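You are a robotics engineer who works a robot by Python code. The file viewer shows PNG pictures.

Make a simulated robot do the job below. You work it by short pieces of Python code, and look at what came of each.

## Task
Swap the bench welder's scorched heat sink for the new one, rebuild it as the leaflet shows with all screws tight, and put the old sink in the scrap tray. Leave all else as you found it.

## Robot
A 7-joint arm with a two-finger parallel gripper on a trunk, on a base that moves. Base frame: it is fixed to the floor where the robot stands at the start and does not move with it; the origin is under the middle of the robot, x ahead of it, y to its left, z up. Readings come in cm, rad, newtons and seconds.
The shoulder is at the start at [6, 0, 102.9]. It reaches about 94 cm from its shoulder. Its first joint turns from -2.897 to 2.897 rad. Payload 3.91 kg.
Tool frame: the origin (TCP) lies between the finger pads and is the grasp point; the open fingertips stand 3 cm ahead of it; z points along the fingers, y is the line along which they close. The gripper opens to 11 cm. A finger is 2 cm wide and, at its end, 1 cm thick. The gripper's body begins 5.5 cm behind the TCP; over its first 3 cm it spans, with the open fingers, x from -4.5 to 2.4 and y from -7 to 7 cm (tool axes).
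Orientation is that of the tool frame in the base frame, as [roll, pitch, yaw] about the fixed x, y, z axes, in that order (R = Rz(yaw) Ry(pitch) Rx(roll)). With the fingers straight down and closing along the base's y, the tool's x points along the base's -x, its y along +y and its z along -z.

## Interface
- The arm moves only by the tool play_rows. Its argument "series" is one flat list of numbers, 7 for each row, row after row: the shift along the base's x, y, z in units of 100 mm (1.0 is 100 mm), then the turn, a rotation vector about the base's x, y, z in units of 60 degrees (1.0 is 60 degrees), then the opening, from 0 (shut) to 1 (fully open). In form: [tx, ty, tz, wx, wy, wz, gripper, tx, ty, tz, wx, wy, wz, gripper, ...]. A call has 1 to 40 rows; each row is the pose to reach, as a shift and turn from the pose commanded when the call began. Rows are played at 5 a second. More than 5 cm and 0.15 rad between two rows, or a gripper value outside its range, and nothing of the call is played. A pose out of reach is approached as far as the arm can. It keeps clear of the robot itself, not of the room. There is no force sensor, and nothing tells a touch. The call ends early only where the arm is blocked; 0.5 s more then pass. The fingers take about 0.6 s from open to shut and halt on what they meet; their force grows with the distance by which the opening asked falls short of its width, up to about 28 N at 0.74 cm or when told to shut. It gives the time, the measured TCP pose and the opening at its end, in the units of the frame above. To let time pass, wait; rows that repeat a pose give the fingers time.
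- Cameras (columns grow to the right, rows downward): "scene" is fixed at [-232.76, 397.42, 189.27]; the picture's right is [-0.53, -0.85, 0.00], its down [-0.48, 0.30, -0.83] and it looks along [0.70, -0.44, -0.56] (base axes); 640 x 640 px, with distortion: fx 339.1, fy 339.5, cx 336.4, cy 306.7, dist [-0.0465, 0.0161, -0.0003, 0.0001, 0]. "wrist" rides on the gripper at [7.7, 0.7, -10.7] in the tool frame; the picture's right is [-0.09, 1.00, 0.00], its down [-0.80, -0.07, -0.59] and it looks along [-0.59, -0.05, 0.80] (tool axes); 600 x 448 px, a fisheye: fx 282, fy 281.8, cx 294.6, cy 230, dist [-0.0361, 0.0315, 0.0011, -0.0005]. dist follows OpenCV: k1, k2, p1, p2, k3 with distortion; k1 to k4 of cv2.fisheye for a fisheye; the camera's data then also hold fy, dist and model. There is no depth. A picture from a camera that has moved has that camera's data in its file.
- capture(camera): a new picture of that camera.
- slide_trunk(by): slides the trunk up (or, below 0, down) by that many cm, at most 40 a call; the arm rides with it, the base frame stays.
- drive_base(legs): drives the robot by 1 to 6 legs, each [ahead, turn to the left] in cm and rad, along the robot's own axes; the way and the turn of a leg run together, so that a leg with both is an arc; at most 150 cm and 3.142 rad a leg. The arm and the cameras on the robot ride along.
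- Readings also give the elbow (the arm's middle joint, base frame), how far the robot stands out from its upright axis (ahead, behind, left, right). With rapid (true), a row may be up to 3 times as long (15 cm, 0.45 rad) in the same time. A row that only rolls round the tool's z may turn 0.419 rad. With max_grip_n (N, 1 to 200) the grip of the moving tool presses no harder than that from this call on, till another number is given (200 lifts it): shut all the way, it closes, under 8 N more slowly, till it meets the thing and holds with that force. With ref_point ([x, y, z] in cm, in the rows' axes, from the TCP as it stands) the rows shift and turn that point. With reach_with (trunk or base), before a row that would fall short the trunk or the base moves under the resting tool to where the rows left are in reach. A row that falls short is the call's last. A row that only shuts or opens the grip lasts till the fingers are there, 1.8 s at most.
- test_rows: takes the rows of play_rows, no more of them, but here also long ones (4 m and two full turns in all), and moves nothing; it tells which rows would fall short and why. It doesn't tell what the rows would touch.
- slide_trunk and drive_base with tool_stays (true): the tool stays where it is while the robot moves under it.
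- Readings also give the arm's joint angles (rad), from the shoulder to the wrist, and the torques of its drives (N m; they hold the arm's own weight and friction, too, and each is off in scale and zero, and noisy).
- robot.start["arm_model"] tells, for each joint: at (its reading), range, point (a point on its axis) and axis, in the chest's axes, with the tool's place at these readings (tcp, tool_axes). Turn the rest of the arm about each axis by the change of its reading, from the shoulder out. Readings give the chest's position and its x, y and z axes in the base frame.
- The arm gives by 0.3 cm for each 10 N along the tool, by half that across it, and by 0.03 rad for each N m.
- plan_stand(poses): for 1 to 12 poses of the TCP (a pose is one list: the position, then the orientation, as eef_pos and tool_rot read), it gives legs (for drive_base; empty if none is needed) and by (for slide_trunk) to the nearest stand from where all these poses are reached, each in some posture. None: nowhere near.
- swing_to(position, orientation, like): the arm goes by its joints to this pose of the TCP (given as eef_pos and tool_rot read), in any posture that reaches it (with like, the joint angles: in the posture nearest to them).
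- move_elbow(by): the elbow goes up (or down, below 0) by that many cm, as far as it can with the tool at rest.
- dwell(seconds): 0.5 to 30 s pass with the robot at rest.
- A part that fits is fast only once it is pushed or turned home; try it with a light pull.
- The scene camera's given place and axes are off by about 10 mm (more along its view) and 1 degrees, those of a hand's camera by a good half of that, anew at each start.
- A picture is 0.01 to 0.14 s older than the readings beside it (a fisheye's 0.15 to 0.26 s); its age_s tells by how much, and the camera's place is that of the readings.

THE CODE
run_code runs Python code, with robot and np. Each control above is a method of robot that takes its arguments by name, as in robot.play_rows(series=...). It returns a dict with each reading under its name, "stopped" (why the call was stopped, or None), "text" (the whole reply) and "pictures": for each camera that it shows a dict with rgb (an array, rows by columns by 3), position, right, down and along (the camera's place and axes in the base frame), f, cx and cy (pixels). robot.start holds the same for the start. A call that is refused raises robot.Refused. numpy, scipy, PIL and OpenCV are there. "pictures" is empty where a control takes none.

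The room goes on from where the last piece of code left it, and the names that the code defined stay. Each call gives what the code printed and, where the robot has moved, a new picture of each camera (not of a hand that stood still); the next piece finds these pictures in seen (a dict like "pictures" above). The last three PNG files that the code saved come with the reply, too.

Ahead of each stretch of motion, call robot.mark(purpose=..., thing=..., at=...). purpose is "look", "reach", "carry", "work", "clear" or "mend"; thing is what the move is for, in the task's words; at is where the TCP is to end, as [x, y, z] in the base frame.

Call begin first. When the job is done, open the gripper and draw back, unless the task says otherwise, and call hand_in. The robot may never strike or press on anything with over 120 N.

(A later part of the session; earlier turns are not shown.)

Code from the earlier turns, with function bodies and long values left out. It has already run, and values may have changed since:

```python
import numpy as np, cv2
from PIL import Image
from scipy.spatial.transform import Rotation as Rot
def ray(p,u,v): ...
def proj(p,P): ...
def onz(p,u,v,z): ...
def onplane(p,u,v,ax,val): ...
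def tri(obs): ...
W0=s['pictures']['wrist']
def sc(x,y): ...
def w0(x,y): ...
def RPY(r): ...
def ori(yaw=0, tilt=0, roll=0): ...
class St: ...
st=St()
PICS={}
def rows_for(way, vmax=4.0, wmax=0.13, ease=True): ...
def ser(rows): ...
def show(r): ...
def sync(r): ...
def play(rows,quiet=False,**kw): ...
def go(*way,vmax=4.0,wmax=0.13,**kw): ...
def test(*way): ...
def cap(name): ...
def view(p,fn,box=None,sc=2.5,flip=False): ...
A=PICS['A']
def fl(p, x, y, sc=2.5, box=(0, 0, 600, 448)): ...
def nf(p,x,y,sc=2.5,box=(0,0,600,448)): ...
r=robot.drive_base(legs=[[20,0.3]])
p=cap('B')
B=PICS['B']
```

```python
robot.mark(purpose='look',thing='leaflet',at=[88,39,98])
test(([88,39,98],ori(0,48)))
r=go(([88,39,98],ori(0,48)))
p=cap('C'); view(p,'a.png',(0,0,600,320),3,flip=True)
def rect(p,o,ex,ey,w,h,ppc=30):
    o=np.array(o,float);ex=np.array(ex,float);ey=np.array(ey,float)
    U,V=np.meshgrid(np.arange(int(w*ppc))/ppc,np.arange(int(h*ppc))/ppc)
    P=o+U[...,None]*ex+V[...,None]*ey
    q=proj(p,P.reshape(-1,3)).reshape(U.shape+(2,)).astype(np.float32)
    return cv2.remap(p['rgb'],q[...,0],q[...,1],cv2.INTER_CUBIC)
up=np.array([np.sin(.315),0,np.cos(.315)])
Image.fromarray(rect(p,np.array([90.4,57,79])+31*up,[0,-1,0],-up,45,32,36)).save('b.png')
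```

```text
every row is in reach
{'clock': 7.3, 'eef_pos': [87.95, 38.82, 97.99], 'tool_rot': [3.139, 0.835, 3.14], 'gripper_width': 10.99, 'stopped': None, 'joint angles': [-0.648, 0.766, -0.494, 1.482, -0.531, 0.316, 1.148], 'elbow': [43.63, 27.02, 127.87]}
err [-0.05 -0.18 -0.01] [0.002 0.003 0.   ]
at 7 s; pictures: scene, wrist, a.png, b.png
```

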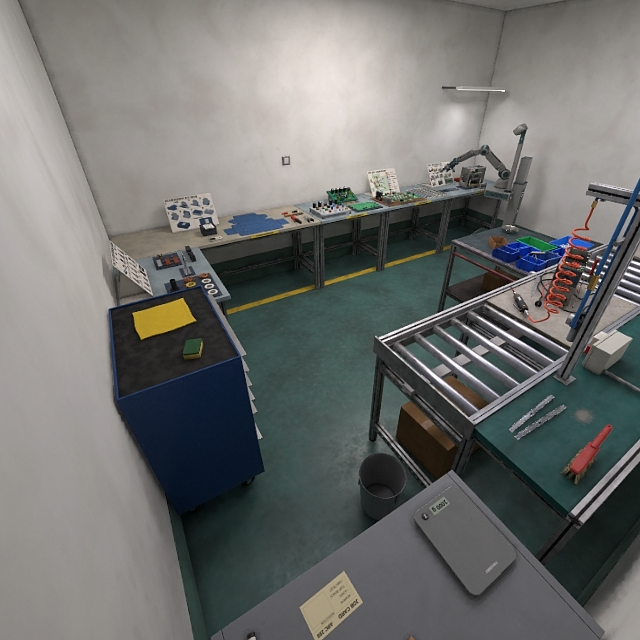

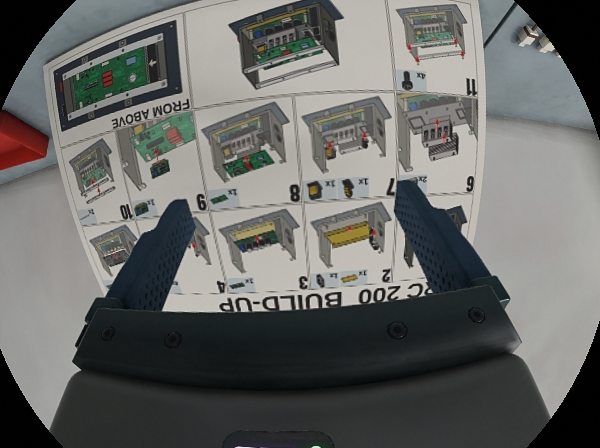

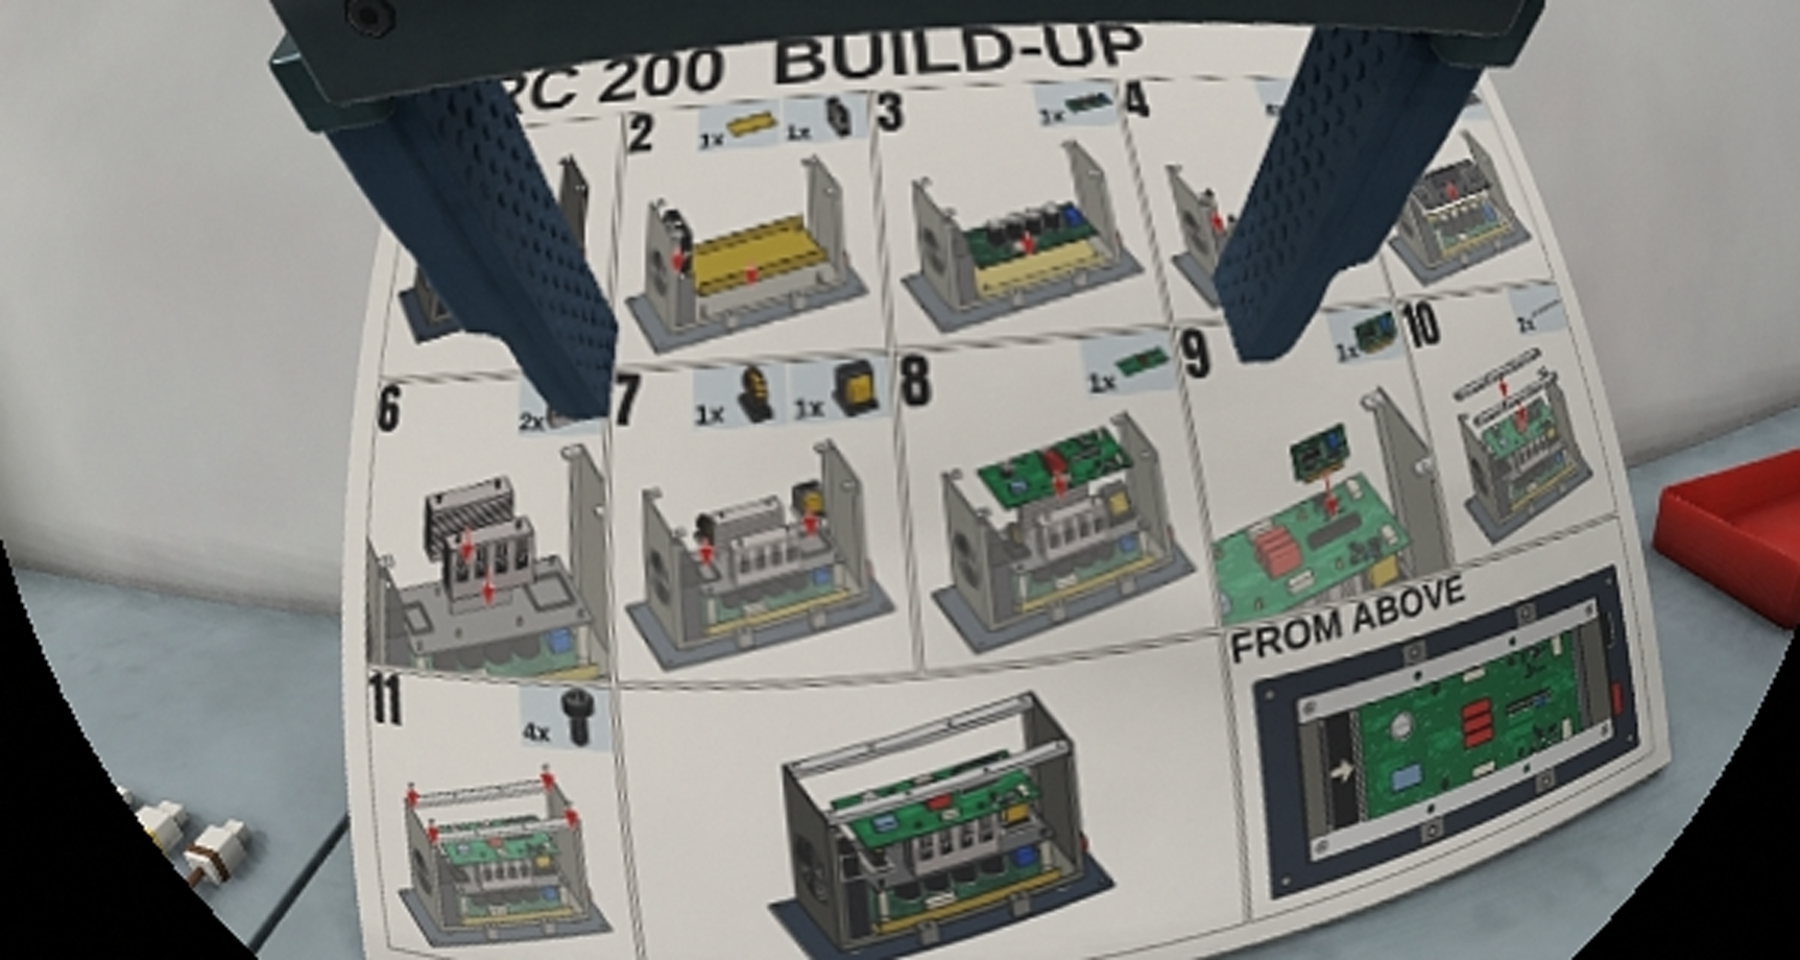

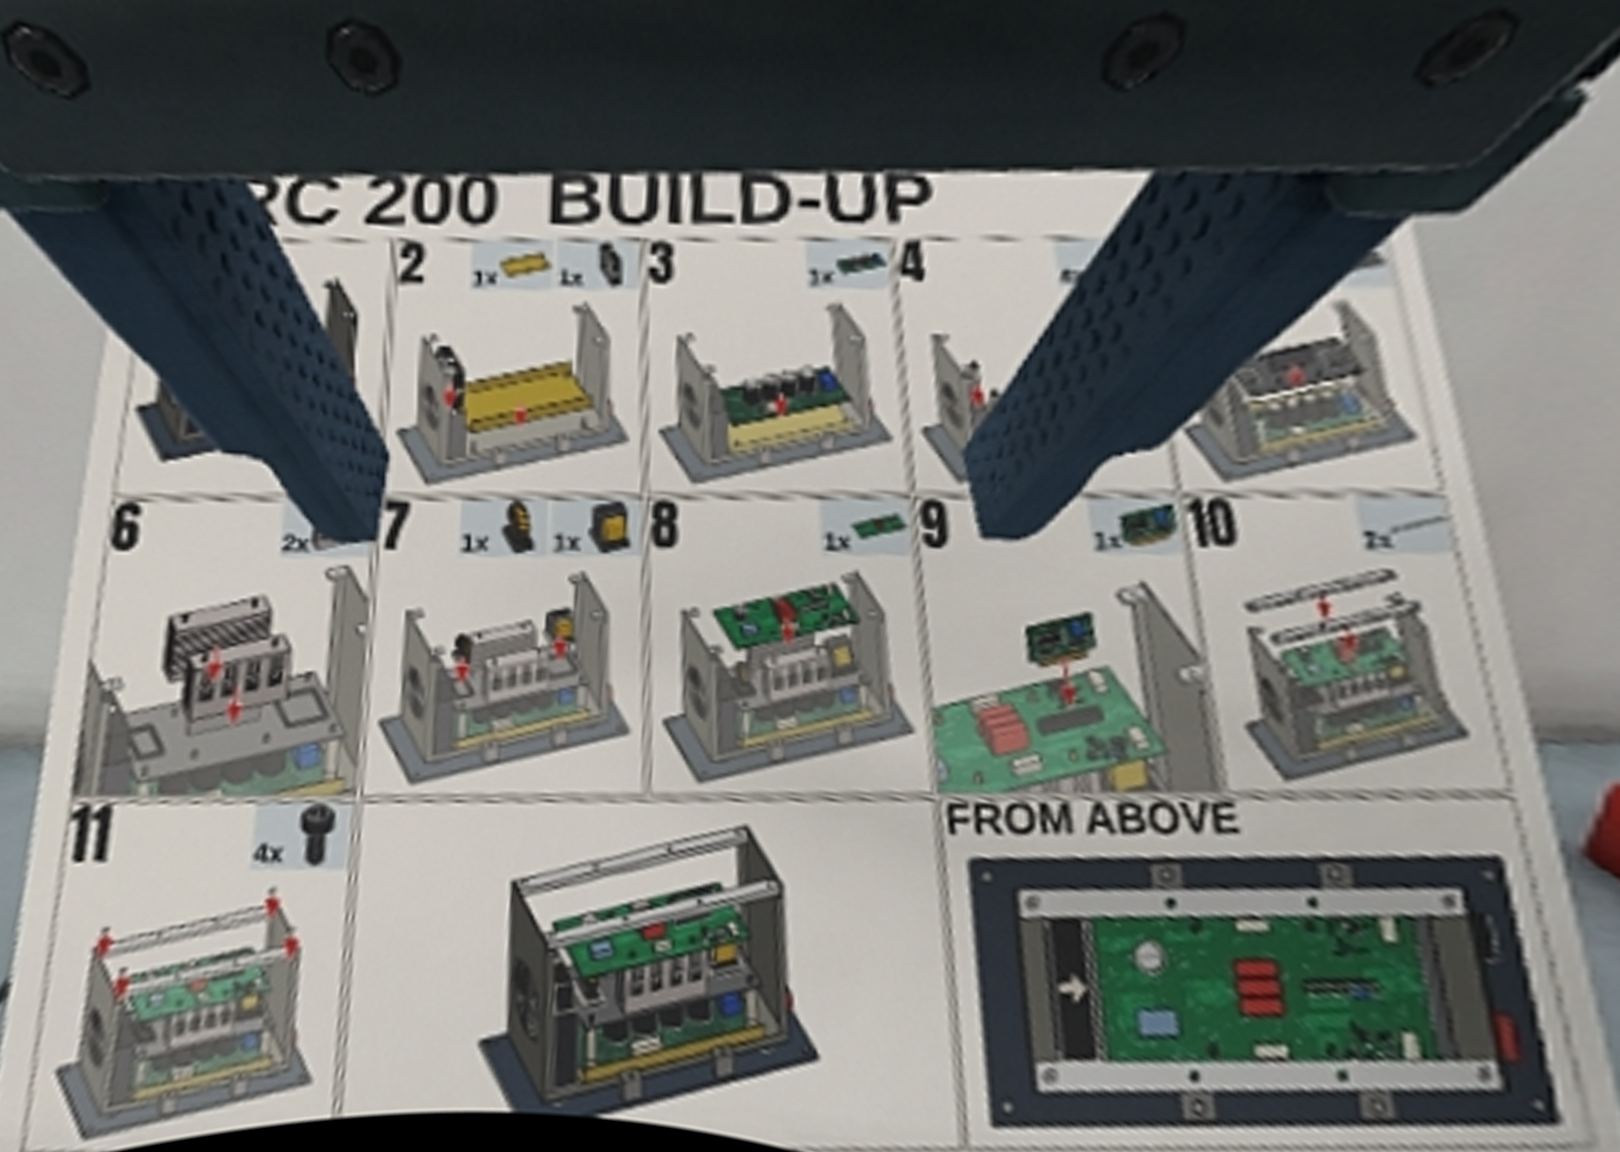

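```python
C=PICS['C']
def capavg(name,n=4):
    ps=[robot.capture(camera='wrist')['pictures']['wrist'] for i in range(n)]
    p=dict(ps[-1]); p['rgb']=np.mean([q['rgb'].astype(float) for q in ps],0).round().astype(np.uint8)
    print('diff',np.abs(ps[0]['rgb'].astype(float)-ps[-1]['rgb']).mean(), ps[0]['position'],ps[-1]['position'])
    p['tcp']=st.last['eef_pos']; p['rot']=st.last['tool_rot']; PICS[name]=p; return p
C=capavg('C')
view(C,'a.png',(380,0,490,190),7,True)
view(C,'b.png',(200,0,400,210),6,True)
view(C,'c.png',(40,10,210,230),6,True)
```

```text
diff 7.480001240079365 [74.81 39.48 99.57] [74.81 39.48 99.57]
at 7 s; pictures: a.png, b.png, c.png
```

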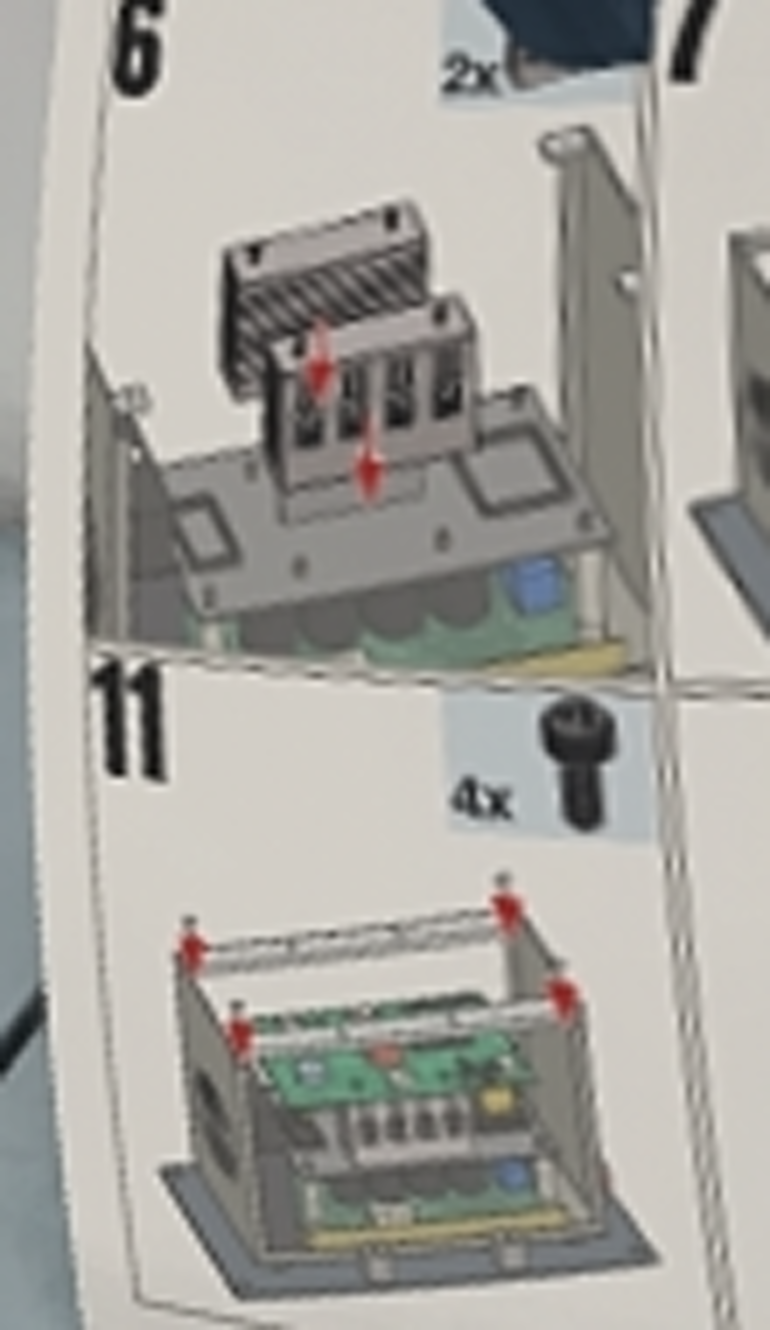

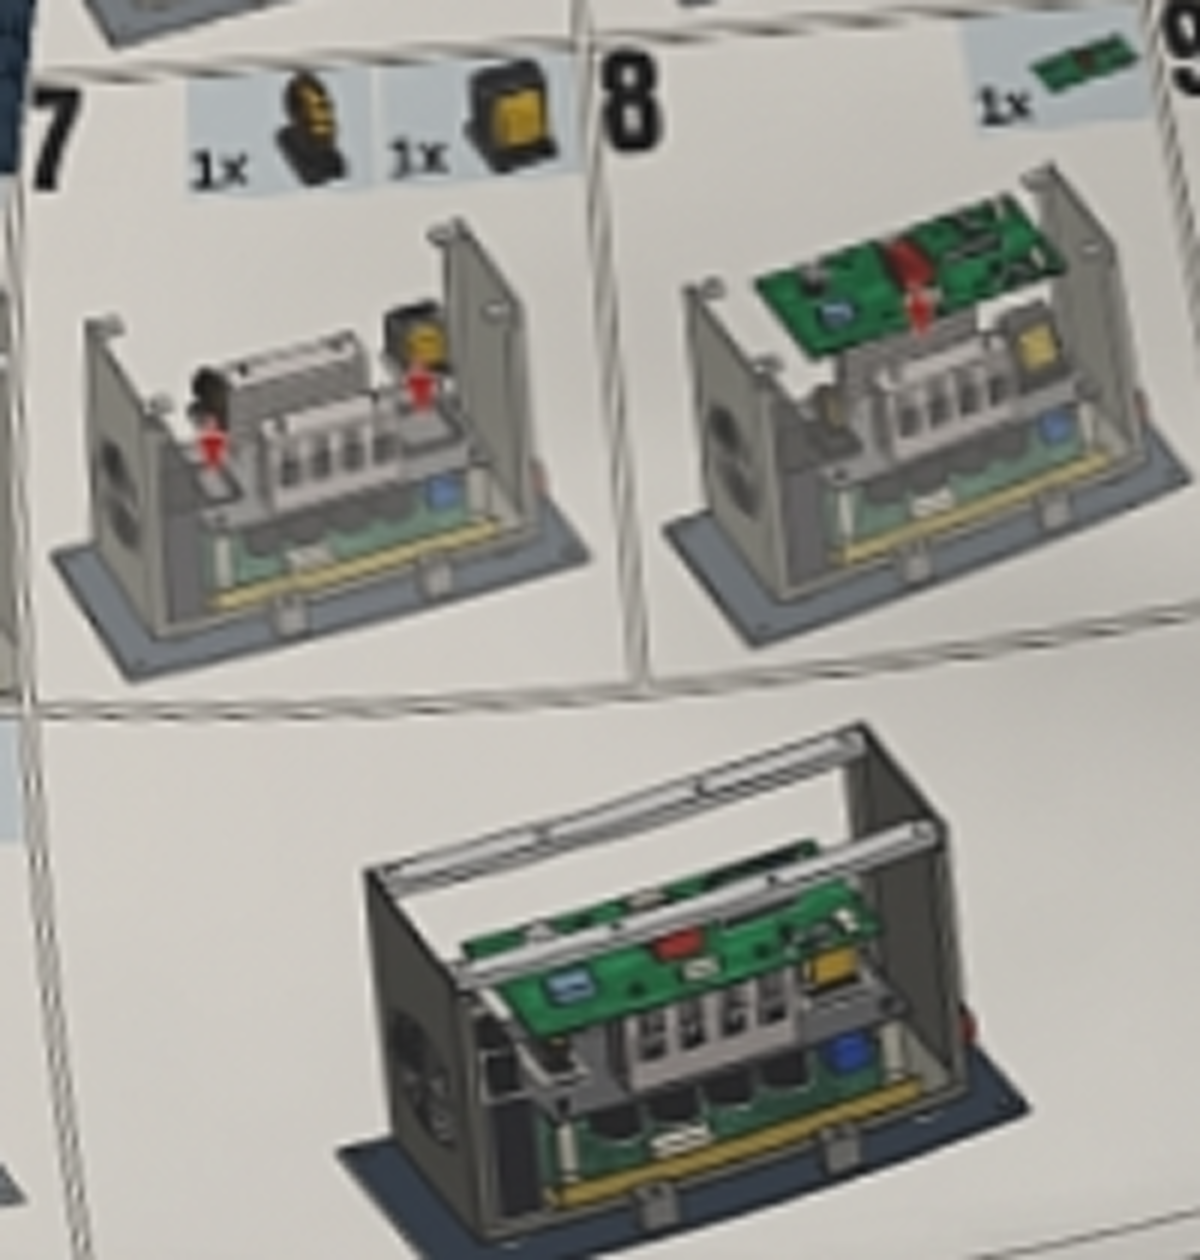

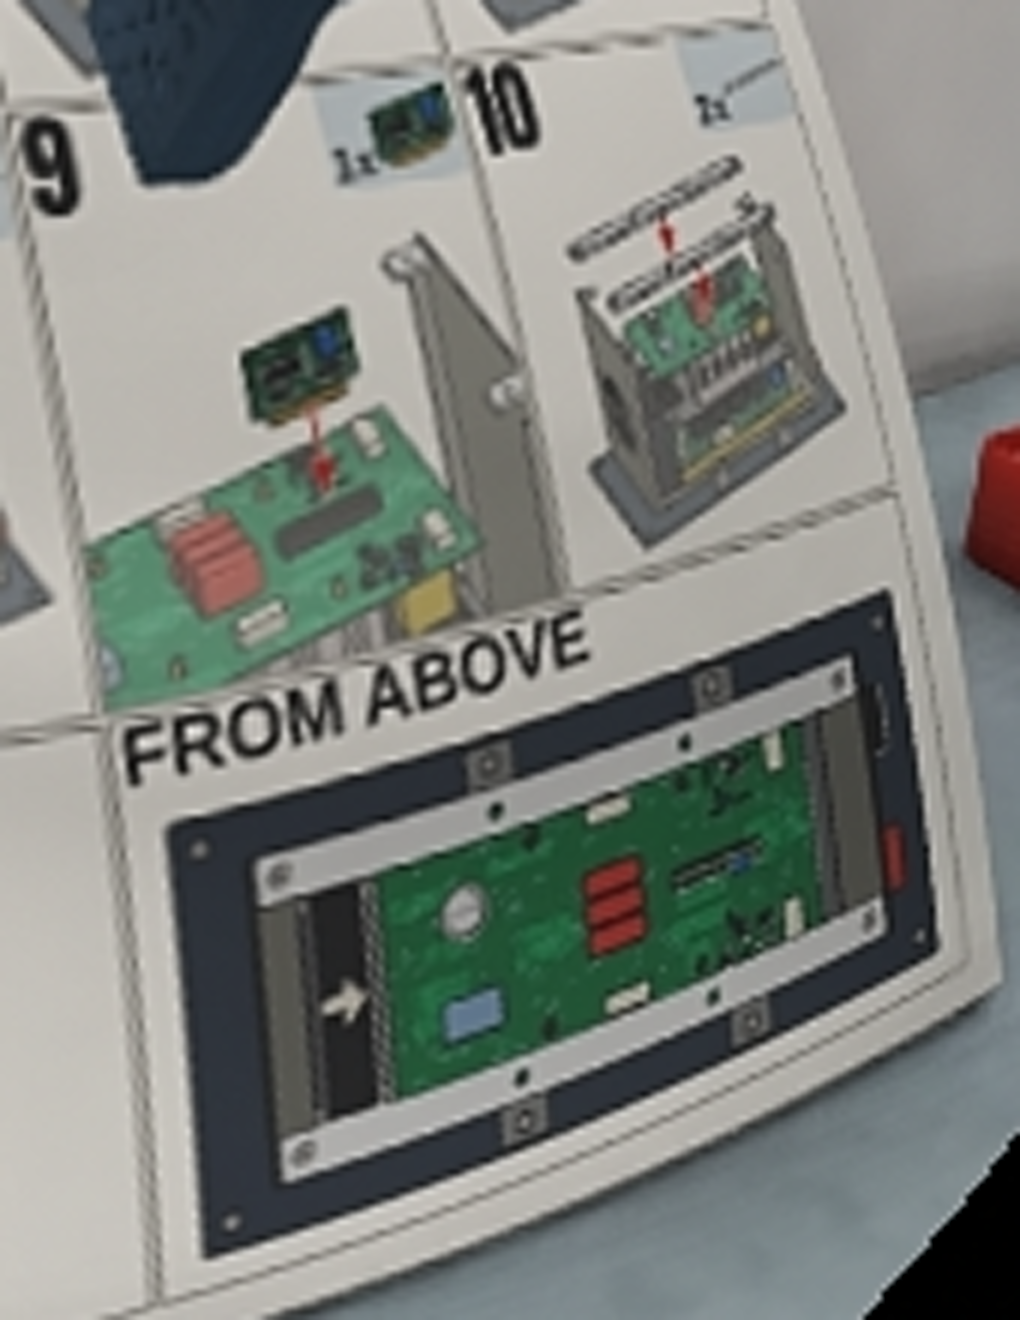

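```python
LOG=[]
def snap(name,n=4):
    ps=[robot.capture(camera='wrist') for i in range(n)]
    r=ps[-1]
    p=dict(r['pictures']['wrist']); p['rgb']=np.mean([q['pictures']['wrist']['rgb'].astype(float) for q in ps],0).round().astype(np.uint8)
    L=r if 'eef_pos' in r else st.last
    p['tcp']=np.array(L['eef_pos']); p['rot']=np.array(L['tool_rot']); p['q']=L.get('joint angles'); p['w']=L['gripper_width']; p['cp']=st.p.copy(); p['cR']=st.R; p['chest']=L.get('chest position')
    PICS[name]=p; return p
C['cp']=st.p.copy(); C['cR']=st.R; C['w']=10.99; C['q']=st.last['joint angles']
robot.mark(purpose='reach',thing='rear-left rail screw',at=[67,14,118])
r=go(([76,32,112],ori(0,22)),([67,14,118],ori(0,0)))
D=snap('D'); view(D,'a.png',(0,0,600,320),3,flip=True)
for k in 'ABCD':
    p=PICS[k]; R=RPY(p['rot']); print(R.inv().apply(p['position']-np.array(p['tcp'])),R.inv().apply(p['along']),R.inv().apply(p['right']))
print(robot.capture(camera='wrist')['text'])
```

```text
{'clock': 10.1, 'eef_pos': [67.12, 13.86, 118.07], 'tool_rot': [3.138, -0.001, -3.139], 'gripper_width': 10.99, 'stopped': None, 'joint angles': [-0.098, 0.098, -0.194, 1.632, 0.023, 1.412, 0.195], 'elbow': [32.98, 6.89, 140.08]}
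err [ 0.12 -0.14  0.07] [0.004 0.001 0.003]
[  7.644   0.661 -10.705] [-0.593 -0.054  0.804] [-0.086  0.996  0.003]
[  7.711   0.569 -10.8  ] [-0.594 -0.048  0.803] [-0.086  0.996 -0.004]
[  7.649   0.667 -10.8  ] [-0.592 -0.053  0.804] [-0.088  0.996  0.001]
[  7.809   0.818 -10.569] [-0.594 -0.052  0.803] [-0.089  0.996 -0.002]
taken
at 10 s; pictures: scene, wrist, a.png
```

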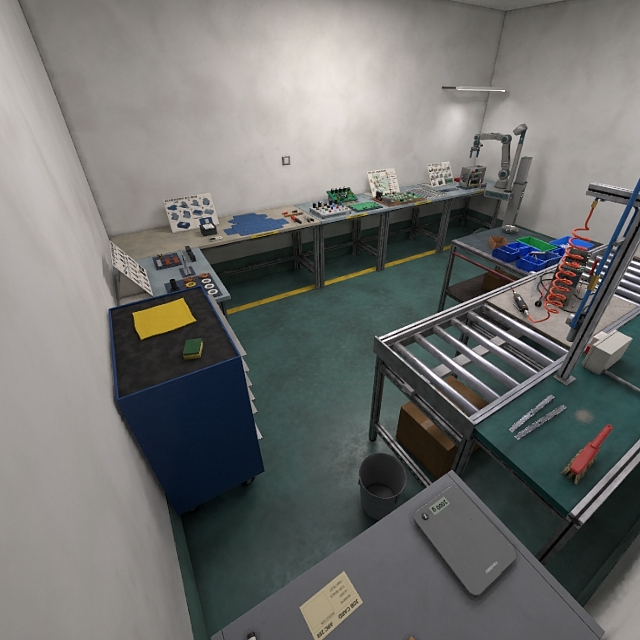

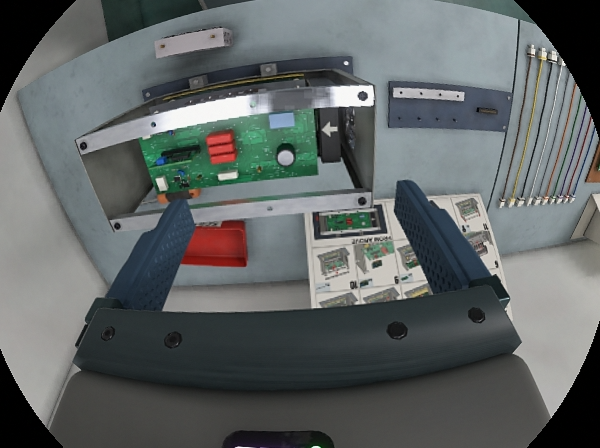

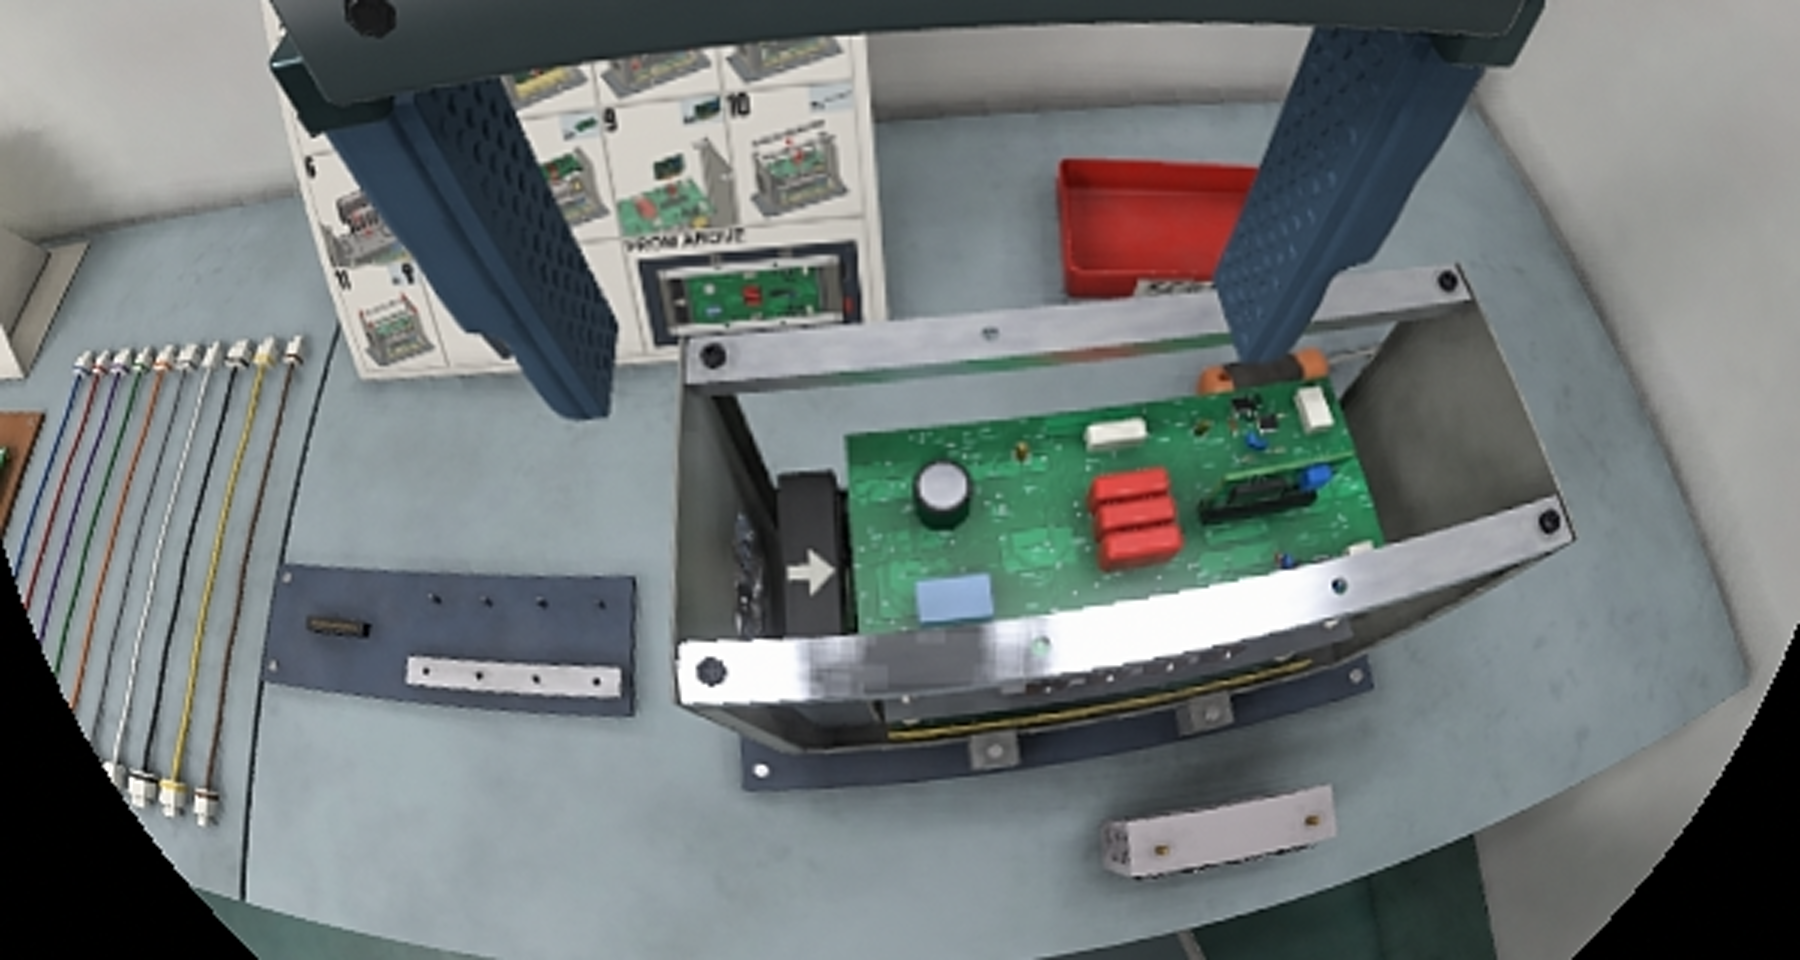

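```python
robot.mark(purpose='reach',thing='rear-left rail screw',at=[74,20.6,110])
r=go(([71,17.5,114.5],ori(-50,0),0.62)); E=snap('E'); view(E,'a.png',(0,0,600,320),3,flip=True)
r=go(([73.5,20,112],ori(-100,0),0.38)); F=snap('F'); view(F,'b.png',(0,0,600,320),3,flip=True)
r=go(([74,20.6,110],ori(-150,0),0.2)); G=snap('G'); view(G,'c.png',(0,0,600,320),3,flip=True)
print(r['text'])
```

```text
{'clock': 12.2, 'eef_pos': [70.83, 17.5, 114.54], 'tool_rot': [3.138, -0.001, 2.269], 'gripper_width': 6.78, 'stopped': None, 'joint angles': [-0.178, 0.23, -0.244, 1.567, 0.059, 1.347, 1.096], 'elbow': [36.74, 9.86, 138.89]}
err [-0.17  0.    0.04] [ 0.003 -0.002  0.   ]
{'clock': 14.0, 'eef_pos': [73.54, 20.02, 112.01], 'tool_rot': [-3.138, 0.002, 1.393], 'gripper_width': 4.17, 'stopped': None, 'joint angles': [-0.278, 0.339, -0.351, 1.503, 0.119, 1.323, 1.962], 'elbow': [39.41, 12.09, 137.41]}
err [0.04 0.02 0.01] [-0.001  0.004 -0.003]
{'clock': 15.8, 'eef_pos': [73.99, 20.61, 110.02], 'tool_rot': [3.141, 0.002, 0.518], 'gripper_width': 2.18, 'stopped': None, 'joint angles': [-0.389, 0.384, -0.496, 1.52, 0.185, 1.288, 2.789], 'elbow': [39.78, 14.52, 136.89]}
err [-0.01  0.01  0.02] [-0.002  0.001 -0.006]
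clock: 15.8
eef_pos: [73.99, 20.61, 110.02]
tool_rot: [3.141, 0.002, 0.518]
gripper_width: 2.18
joint angles: [-0.389, 0.384, -0.496, 1.52, 0.185, 1.288, 2.789]
joint torques: [-0.23, -18.72, -1.14, -7.61, 0.0, 0.0, 0.04]
elbow: [39.78, 14.52, 136.89]
joints allow a turn about the tool's z of: [0.873, -6.109]
trunk travel left (down, up): [-47.4, 13.6]
robot x, y, heading: [19.66, 2.94, 0.29]
stands out: [67.3, 25.1, 25.8, 25.8]
chest position: [19.77, 2.9, 102.91]
chest axes: [[0.9565, 0.2917, -0.0001], [-0.2917, 0.9565, -0.0001], [0.0001, 0.0001, 1.0]]
at 16 s; pictures: scene, wrist, a.png, b.png, c.png
```

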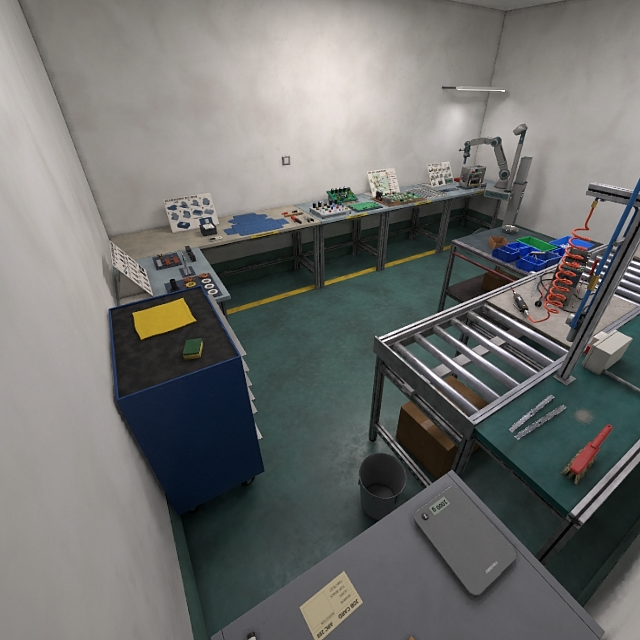

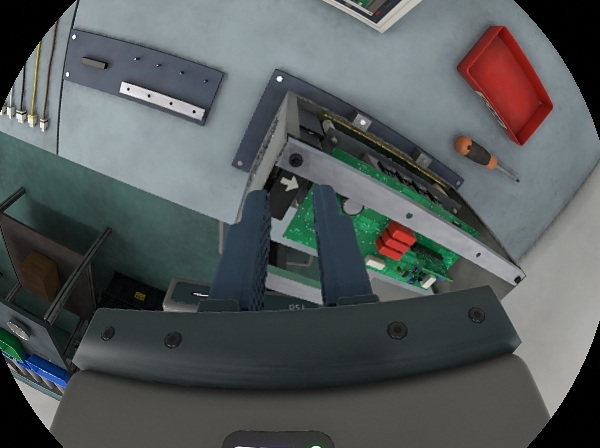

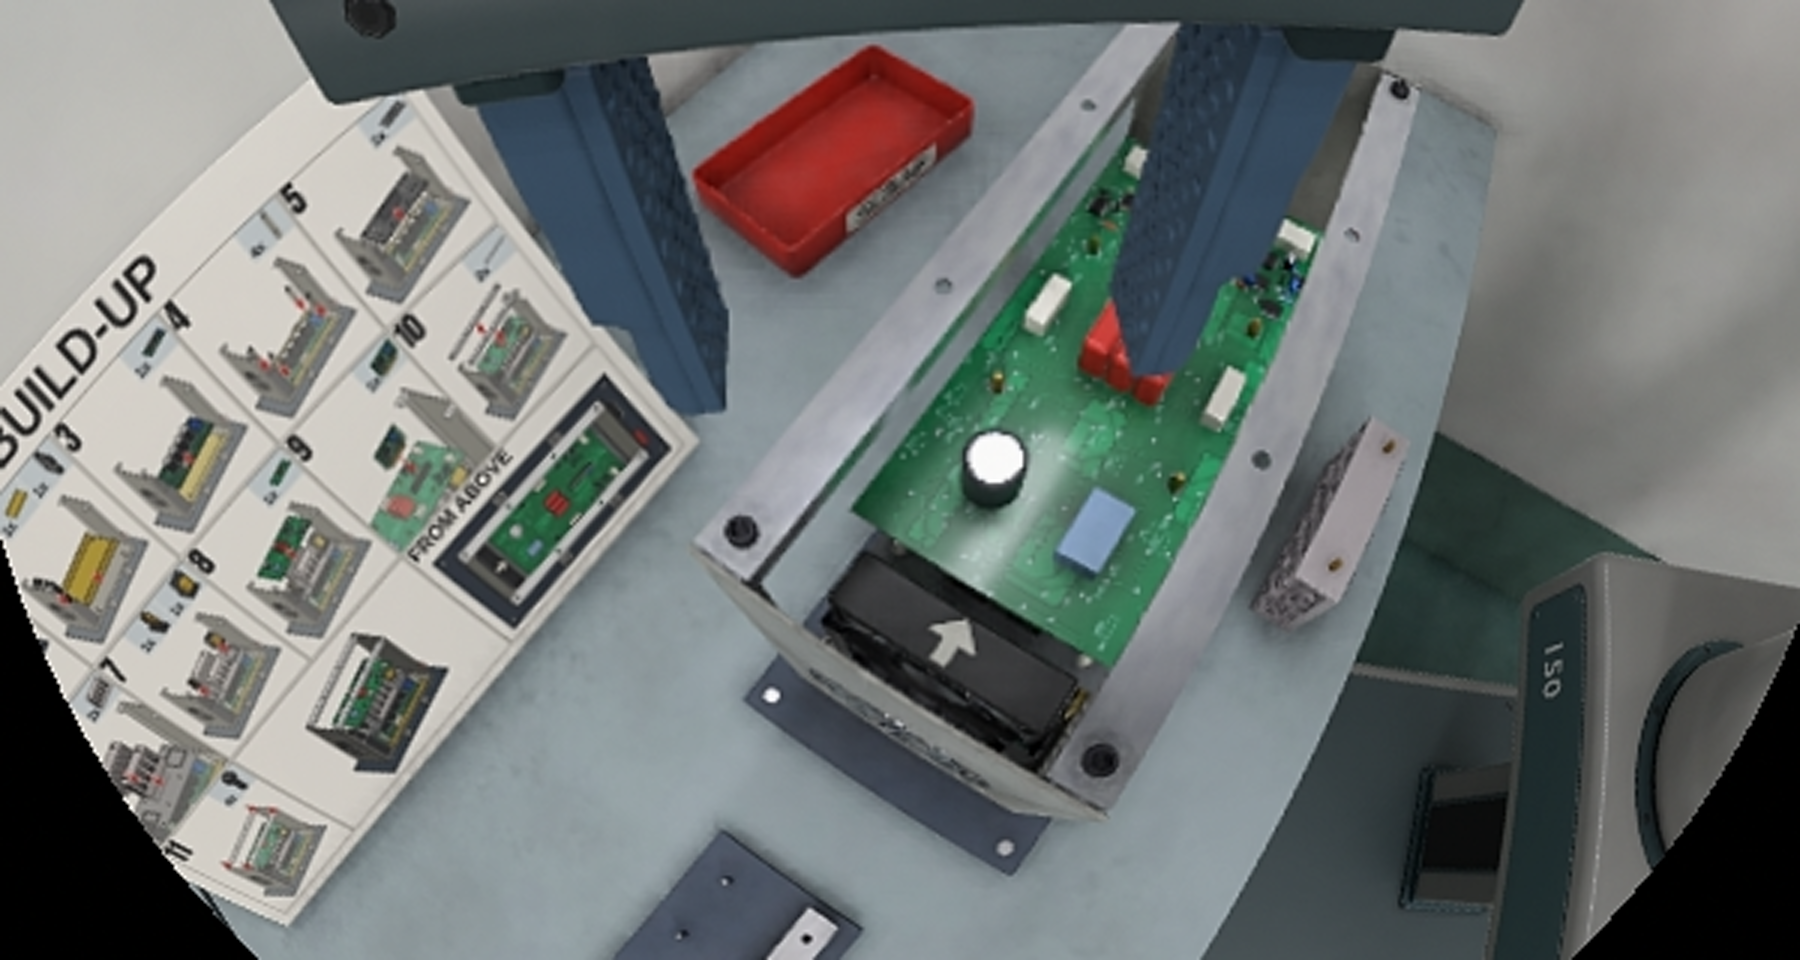

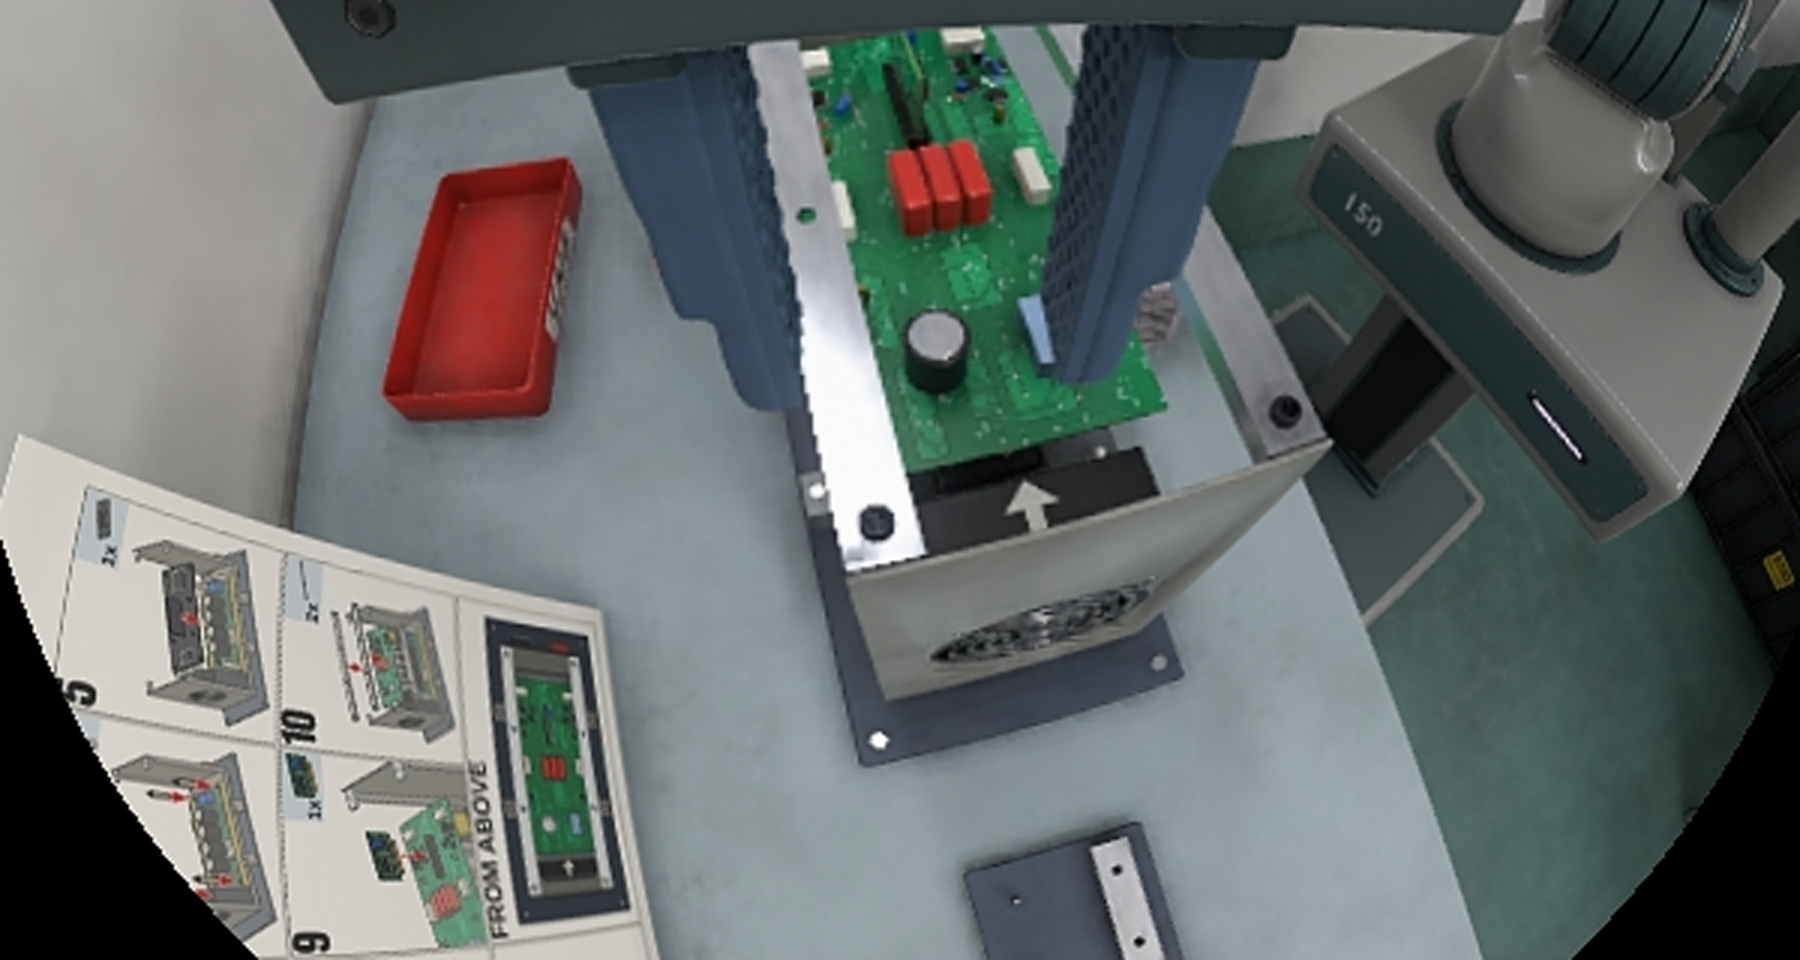

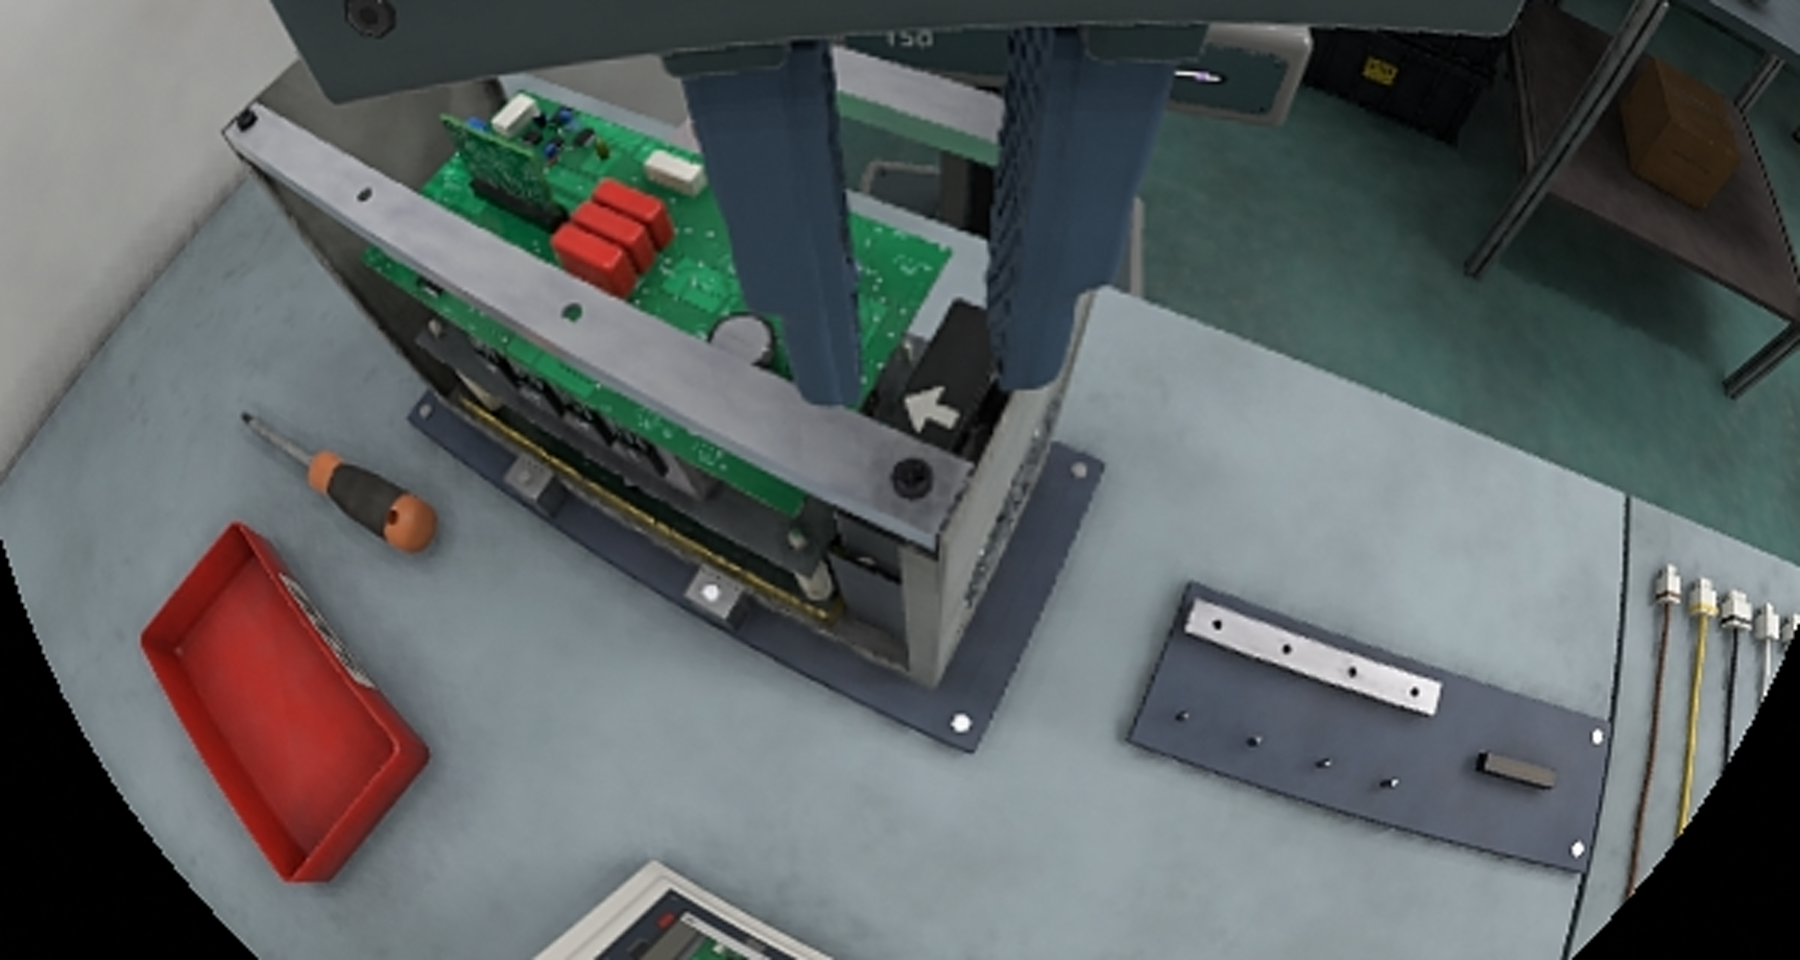

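```python
AM=robot.start['arm_model']
def fk(q,chest=(19.78,2.91,102.9),head=np.arctan2(0.2917,0.9565)):
    Rm=np.eye(3);t=np.zeros(3)
    for a0,pt,ax,a in zip(AM['at'],AM['point'],AM['axis'],q):
        ax=np.array(ax)/np.linalg.norm(ax);Rj=Rot.from_rotvec(ax*(a-a0)).as_matrix();tj=np.array(pt)-Rj@np.array(pt)
        t=Rm@tj+t;Rm=Rm@Rj
    Rc=Rot.from_euler('z',head).as_matrix()
    return Rc@(Rm@np.array(AM['tcp'])+t)+np.array(chest), Rot.from_matrix(Rc@Rm@np.array(AM['tool_axes']).T)
def camR(p): return Rot.from_matrix(np.stack([p['right'],p['down'],p['along']],1))
MN_t=np.mean([RPY(PICS[k]['rot']).inv().apply(PICS[k]['position']-np.array(PICS[k]['tcp'])) for k in 'ABCDEFG'],0)
MN_R=Rot.concatenate([RPY(PICS[k]['rot']).inv()*camR(PICS[k]) for k in 'ABCDEFG']).mean()
print(MN_t,MN_R.as_matrix().T)
def toolfromcam(p):
    R=camR(p)*MN_R.inv(); return p['position']-R.apply(MN_t),R
for k in 'CDEFG':
    p=PICS[k];P,R=fk(p['q']);P2,R2=toolfromcam(p)
    print(k,'read',np.array(p['tcp'])-p['cp'],(RPY(p['rot'])*p['cR'].inv()).as_rotvec(),'cam',P2-p['cp'],(R2*p['cR'].inv()).as_rotvec(),'fk',P-p['cp'],(R*p['cR'].inv()).as_rotvec())
raw={
'sBL':dict(D=(712,356),E=(740,531),F=(877,523),G=(912,478),A=(790,468),B=(1201,733)),
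'sFL':dict(D=(711,671),E=(1100,761),F=(1286,411),A=(779,615),B=(1188,962)),
'sBR':dict(D=(1448,281),G=(246,120),A=(1235,495)),
'sFR':dict(D=(1549,521),E=(1399,90),A=(1302,624)),
'hB1':dict(D=(990,333),E=(944,285),F=(806,215),G=(572,312),A=(955,478),B=(1357,770)),
'hB2':dict(E=(1088,105),G=(364,194),B=(1487,797)),
'hF1':dict(D=(1041,646),E=(1262,460),A=(982,624),B=(1372,988)),
'hF2':dict(D=(1339,585),E=(1352,235),A=(1163,626)),
'pFL':dict(D=(762,770),E=(1005,848),F=(1158,663),G=(1079,470),A=(736,839),B=(962,1056)),
'pBL':dict(E=(771,695),F=(879,740),G=(961,722),B=(1013,869)),
'pFR':dict(D=(1357,677),A=(1181,830)),
'm1':dict(D=(597,682),E=(807,938),F=(1117,870),G=(1217,624),A=(620,765),B=(851,948)),
'm2':dict(D=(536,679),F=(1139,941),G=(1286,649),A=(572,759),B=(796,930)),
'm3':dict(D=(479,675),G=(1352,671),A=(527,753),B=(742,912)),
'm4':dict(D=(426,671),G=(1414,692),A=(484,747),B=(690,892)),
'cap':dict(D=(942,484),E=(996,457),F=(937,337),A=(916,578),B=(1274,868)),
'pM1':dict(D=(286,577),G=(1577,849),B=(567,767),A=(380,679)),
'pM2':dict(D=(272,666),G=(1597,737),B=(528,832),A=(353,736)),
'nL':dict(D=(1161,850),E=(1335,565),A=(1035,902)),
'nR':dict(D=(1312,820),E=(1388,447),A=(1146,899)),
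}
def centroid(p,u,v,r,sign):
    g=p['rgb'].astype(float).mean(2)
    for it in range(3):
        R=int(r+3);x0,y0=int(round(u)),int(round(v))
        Y,X=np.mgrid[y0-R:y0+R+1,x0-R:x0+R+1]
        ok=(Y>=0)&(X>=0)&(Y<448)&(X<600);w=g[np.clip(Y,0,447),np.clip(X,0,599)];d=np.hypot(X-u,Y-v)
        bg=np.median(w[(d>r)&(d<r+2)]);c=sign*(w-bg)*(d<=r+0.5)*ok;pk=np.percentile(c[d<=r],85)
        c=np.clip(c/pk-0.25,0,0.5)
        if c.sum()==0: break
        u,v=(c*X).sum()/c.sum(),(c*Y).sum()/c.sum()
    return u,v
OBS={}
tiles=[]
for nm,d in raw.items():
    OBS[nm]={}; row=[]
    for k,xy in d.items():
        p=PICS[k]
        _,u,v=fl(p,*xy) if k in 'AB' else fl(p,*xy,3,(0,0,600,320))
        if nm[0]=='s': 
            dist=np.linalg.norm(p['position']-np.array([69,20.5 if nm[2]=='L' else -9,104.7])); u,v=centroid(p,u,v,max(4,130/dist+1),-1)
        elif nm[0]=='m': u,v=centroid(p,u,v,2.2,-1)
        elif nm[0]=='p': u,v=centroid(p,u,v,3,1)
        OBS[nm][k]=(u,v)
```

```text
[  7.719   0.718 -10.711] [[-0.087  0.996  0.   ]
 [-0.801 -0.07  -0.595]
 [-0.593 -0.052  0.804]]
C read [-0.05 -0.18 -0.01] [0.002 0.003 0.   ] cam [-0.071 -0.249  0.084] [ 0.002  0.004 -0.001] fk [-0.09  -0.089  0.088] [0.002 0.004 0.   ]
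D read [ 0.12 -0.14  0.07] [0.004 0.001 0.003] cam [ 0.04  -0.034 -0.065] [0.005 0.    0.001] fk [ 0.113 -0.107  0.113] [ 0.004 -0.001  0.002]
E read [-0.17  0.    0.04] [ 0.003 -0.002  0.   ] cam [-0.066 -0.091  0.063] [ 0.002 -0.002 -0.   ] fk [-0.039 -0.028  0.144] [ 0.003 -0.004 -0.   ]
F read [0.04 0.02 0.01] [-0.001  0.004 -0.003] cam [ 0.16   0.105 -0.17 ] [-0.     0.004 -0.003] fk [0.057 0.017 0.037] [ 0.     0.003 -0.005]
G read [-0.01  0.01  0.02] [-0.002  0.001 -0.006] cam [0.087 0.04  0.146] [-0.001  0.002 -0.005] fk [0.041 0.013 0.093] [-0.002  0.003 -0.004]
at 16 s; pictures: none, as the robot has not moved
```

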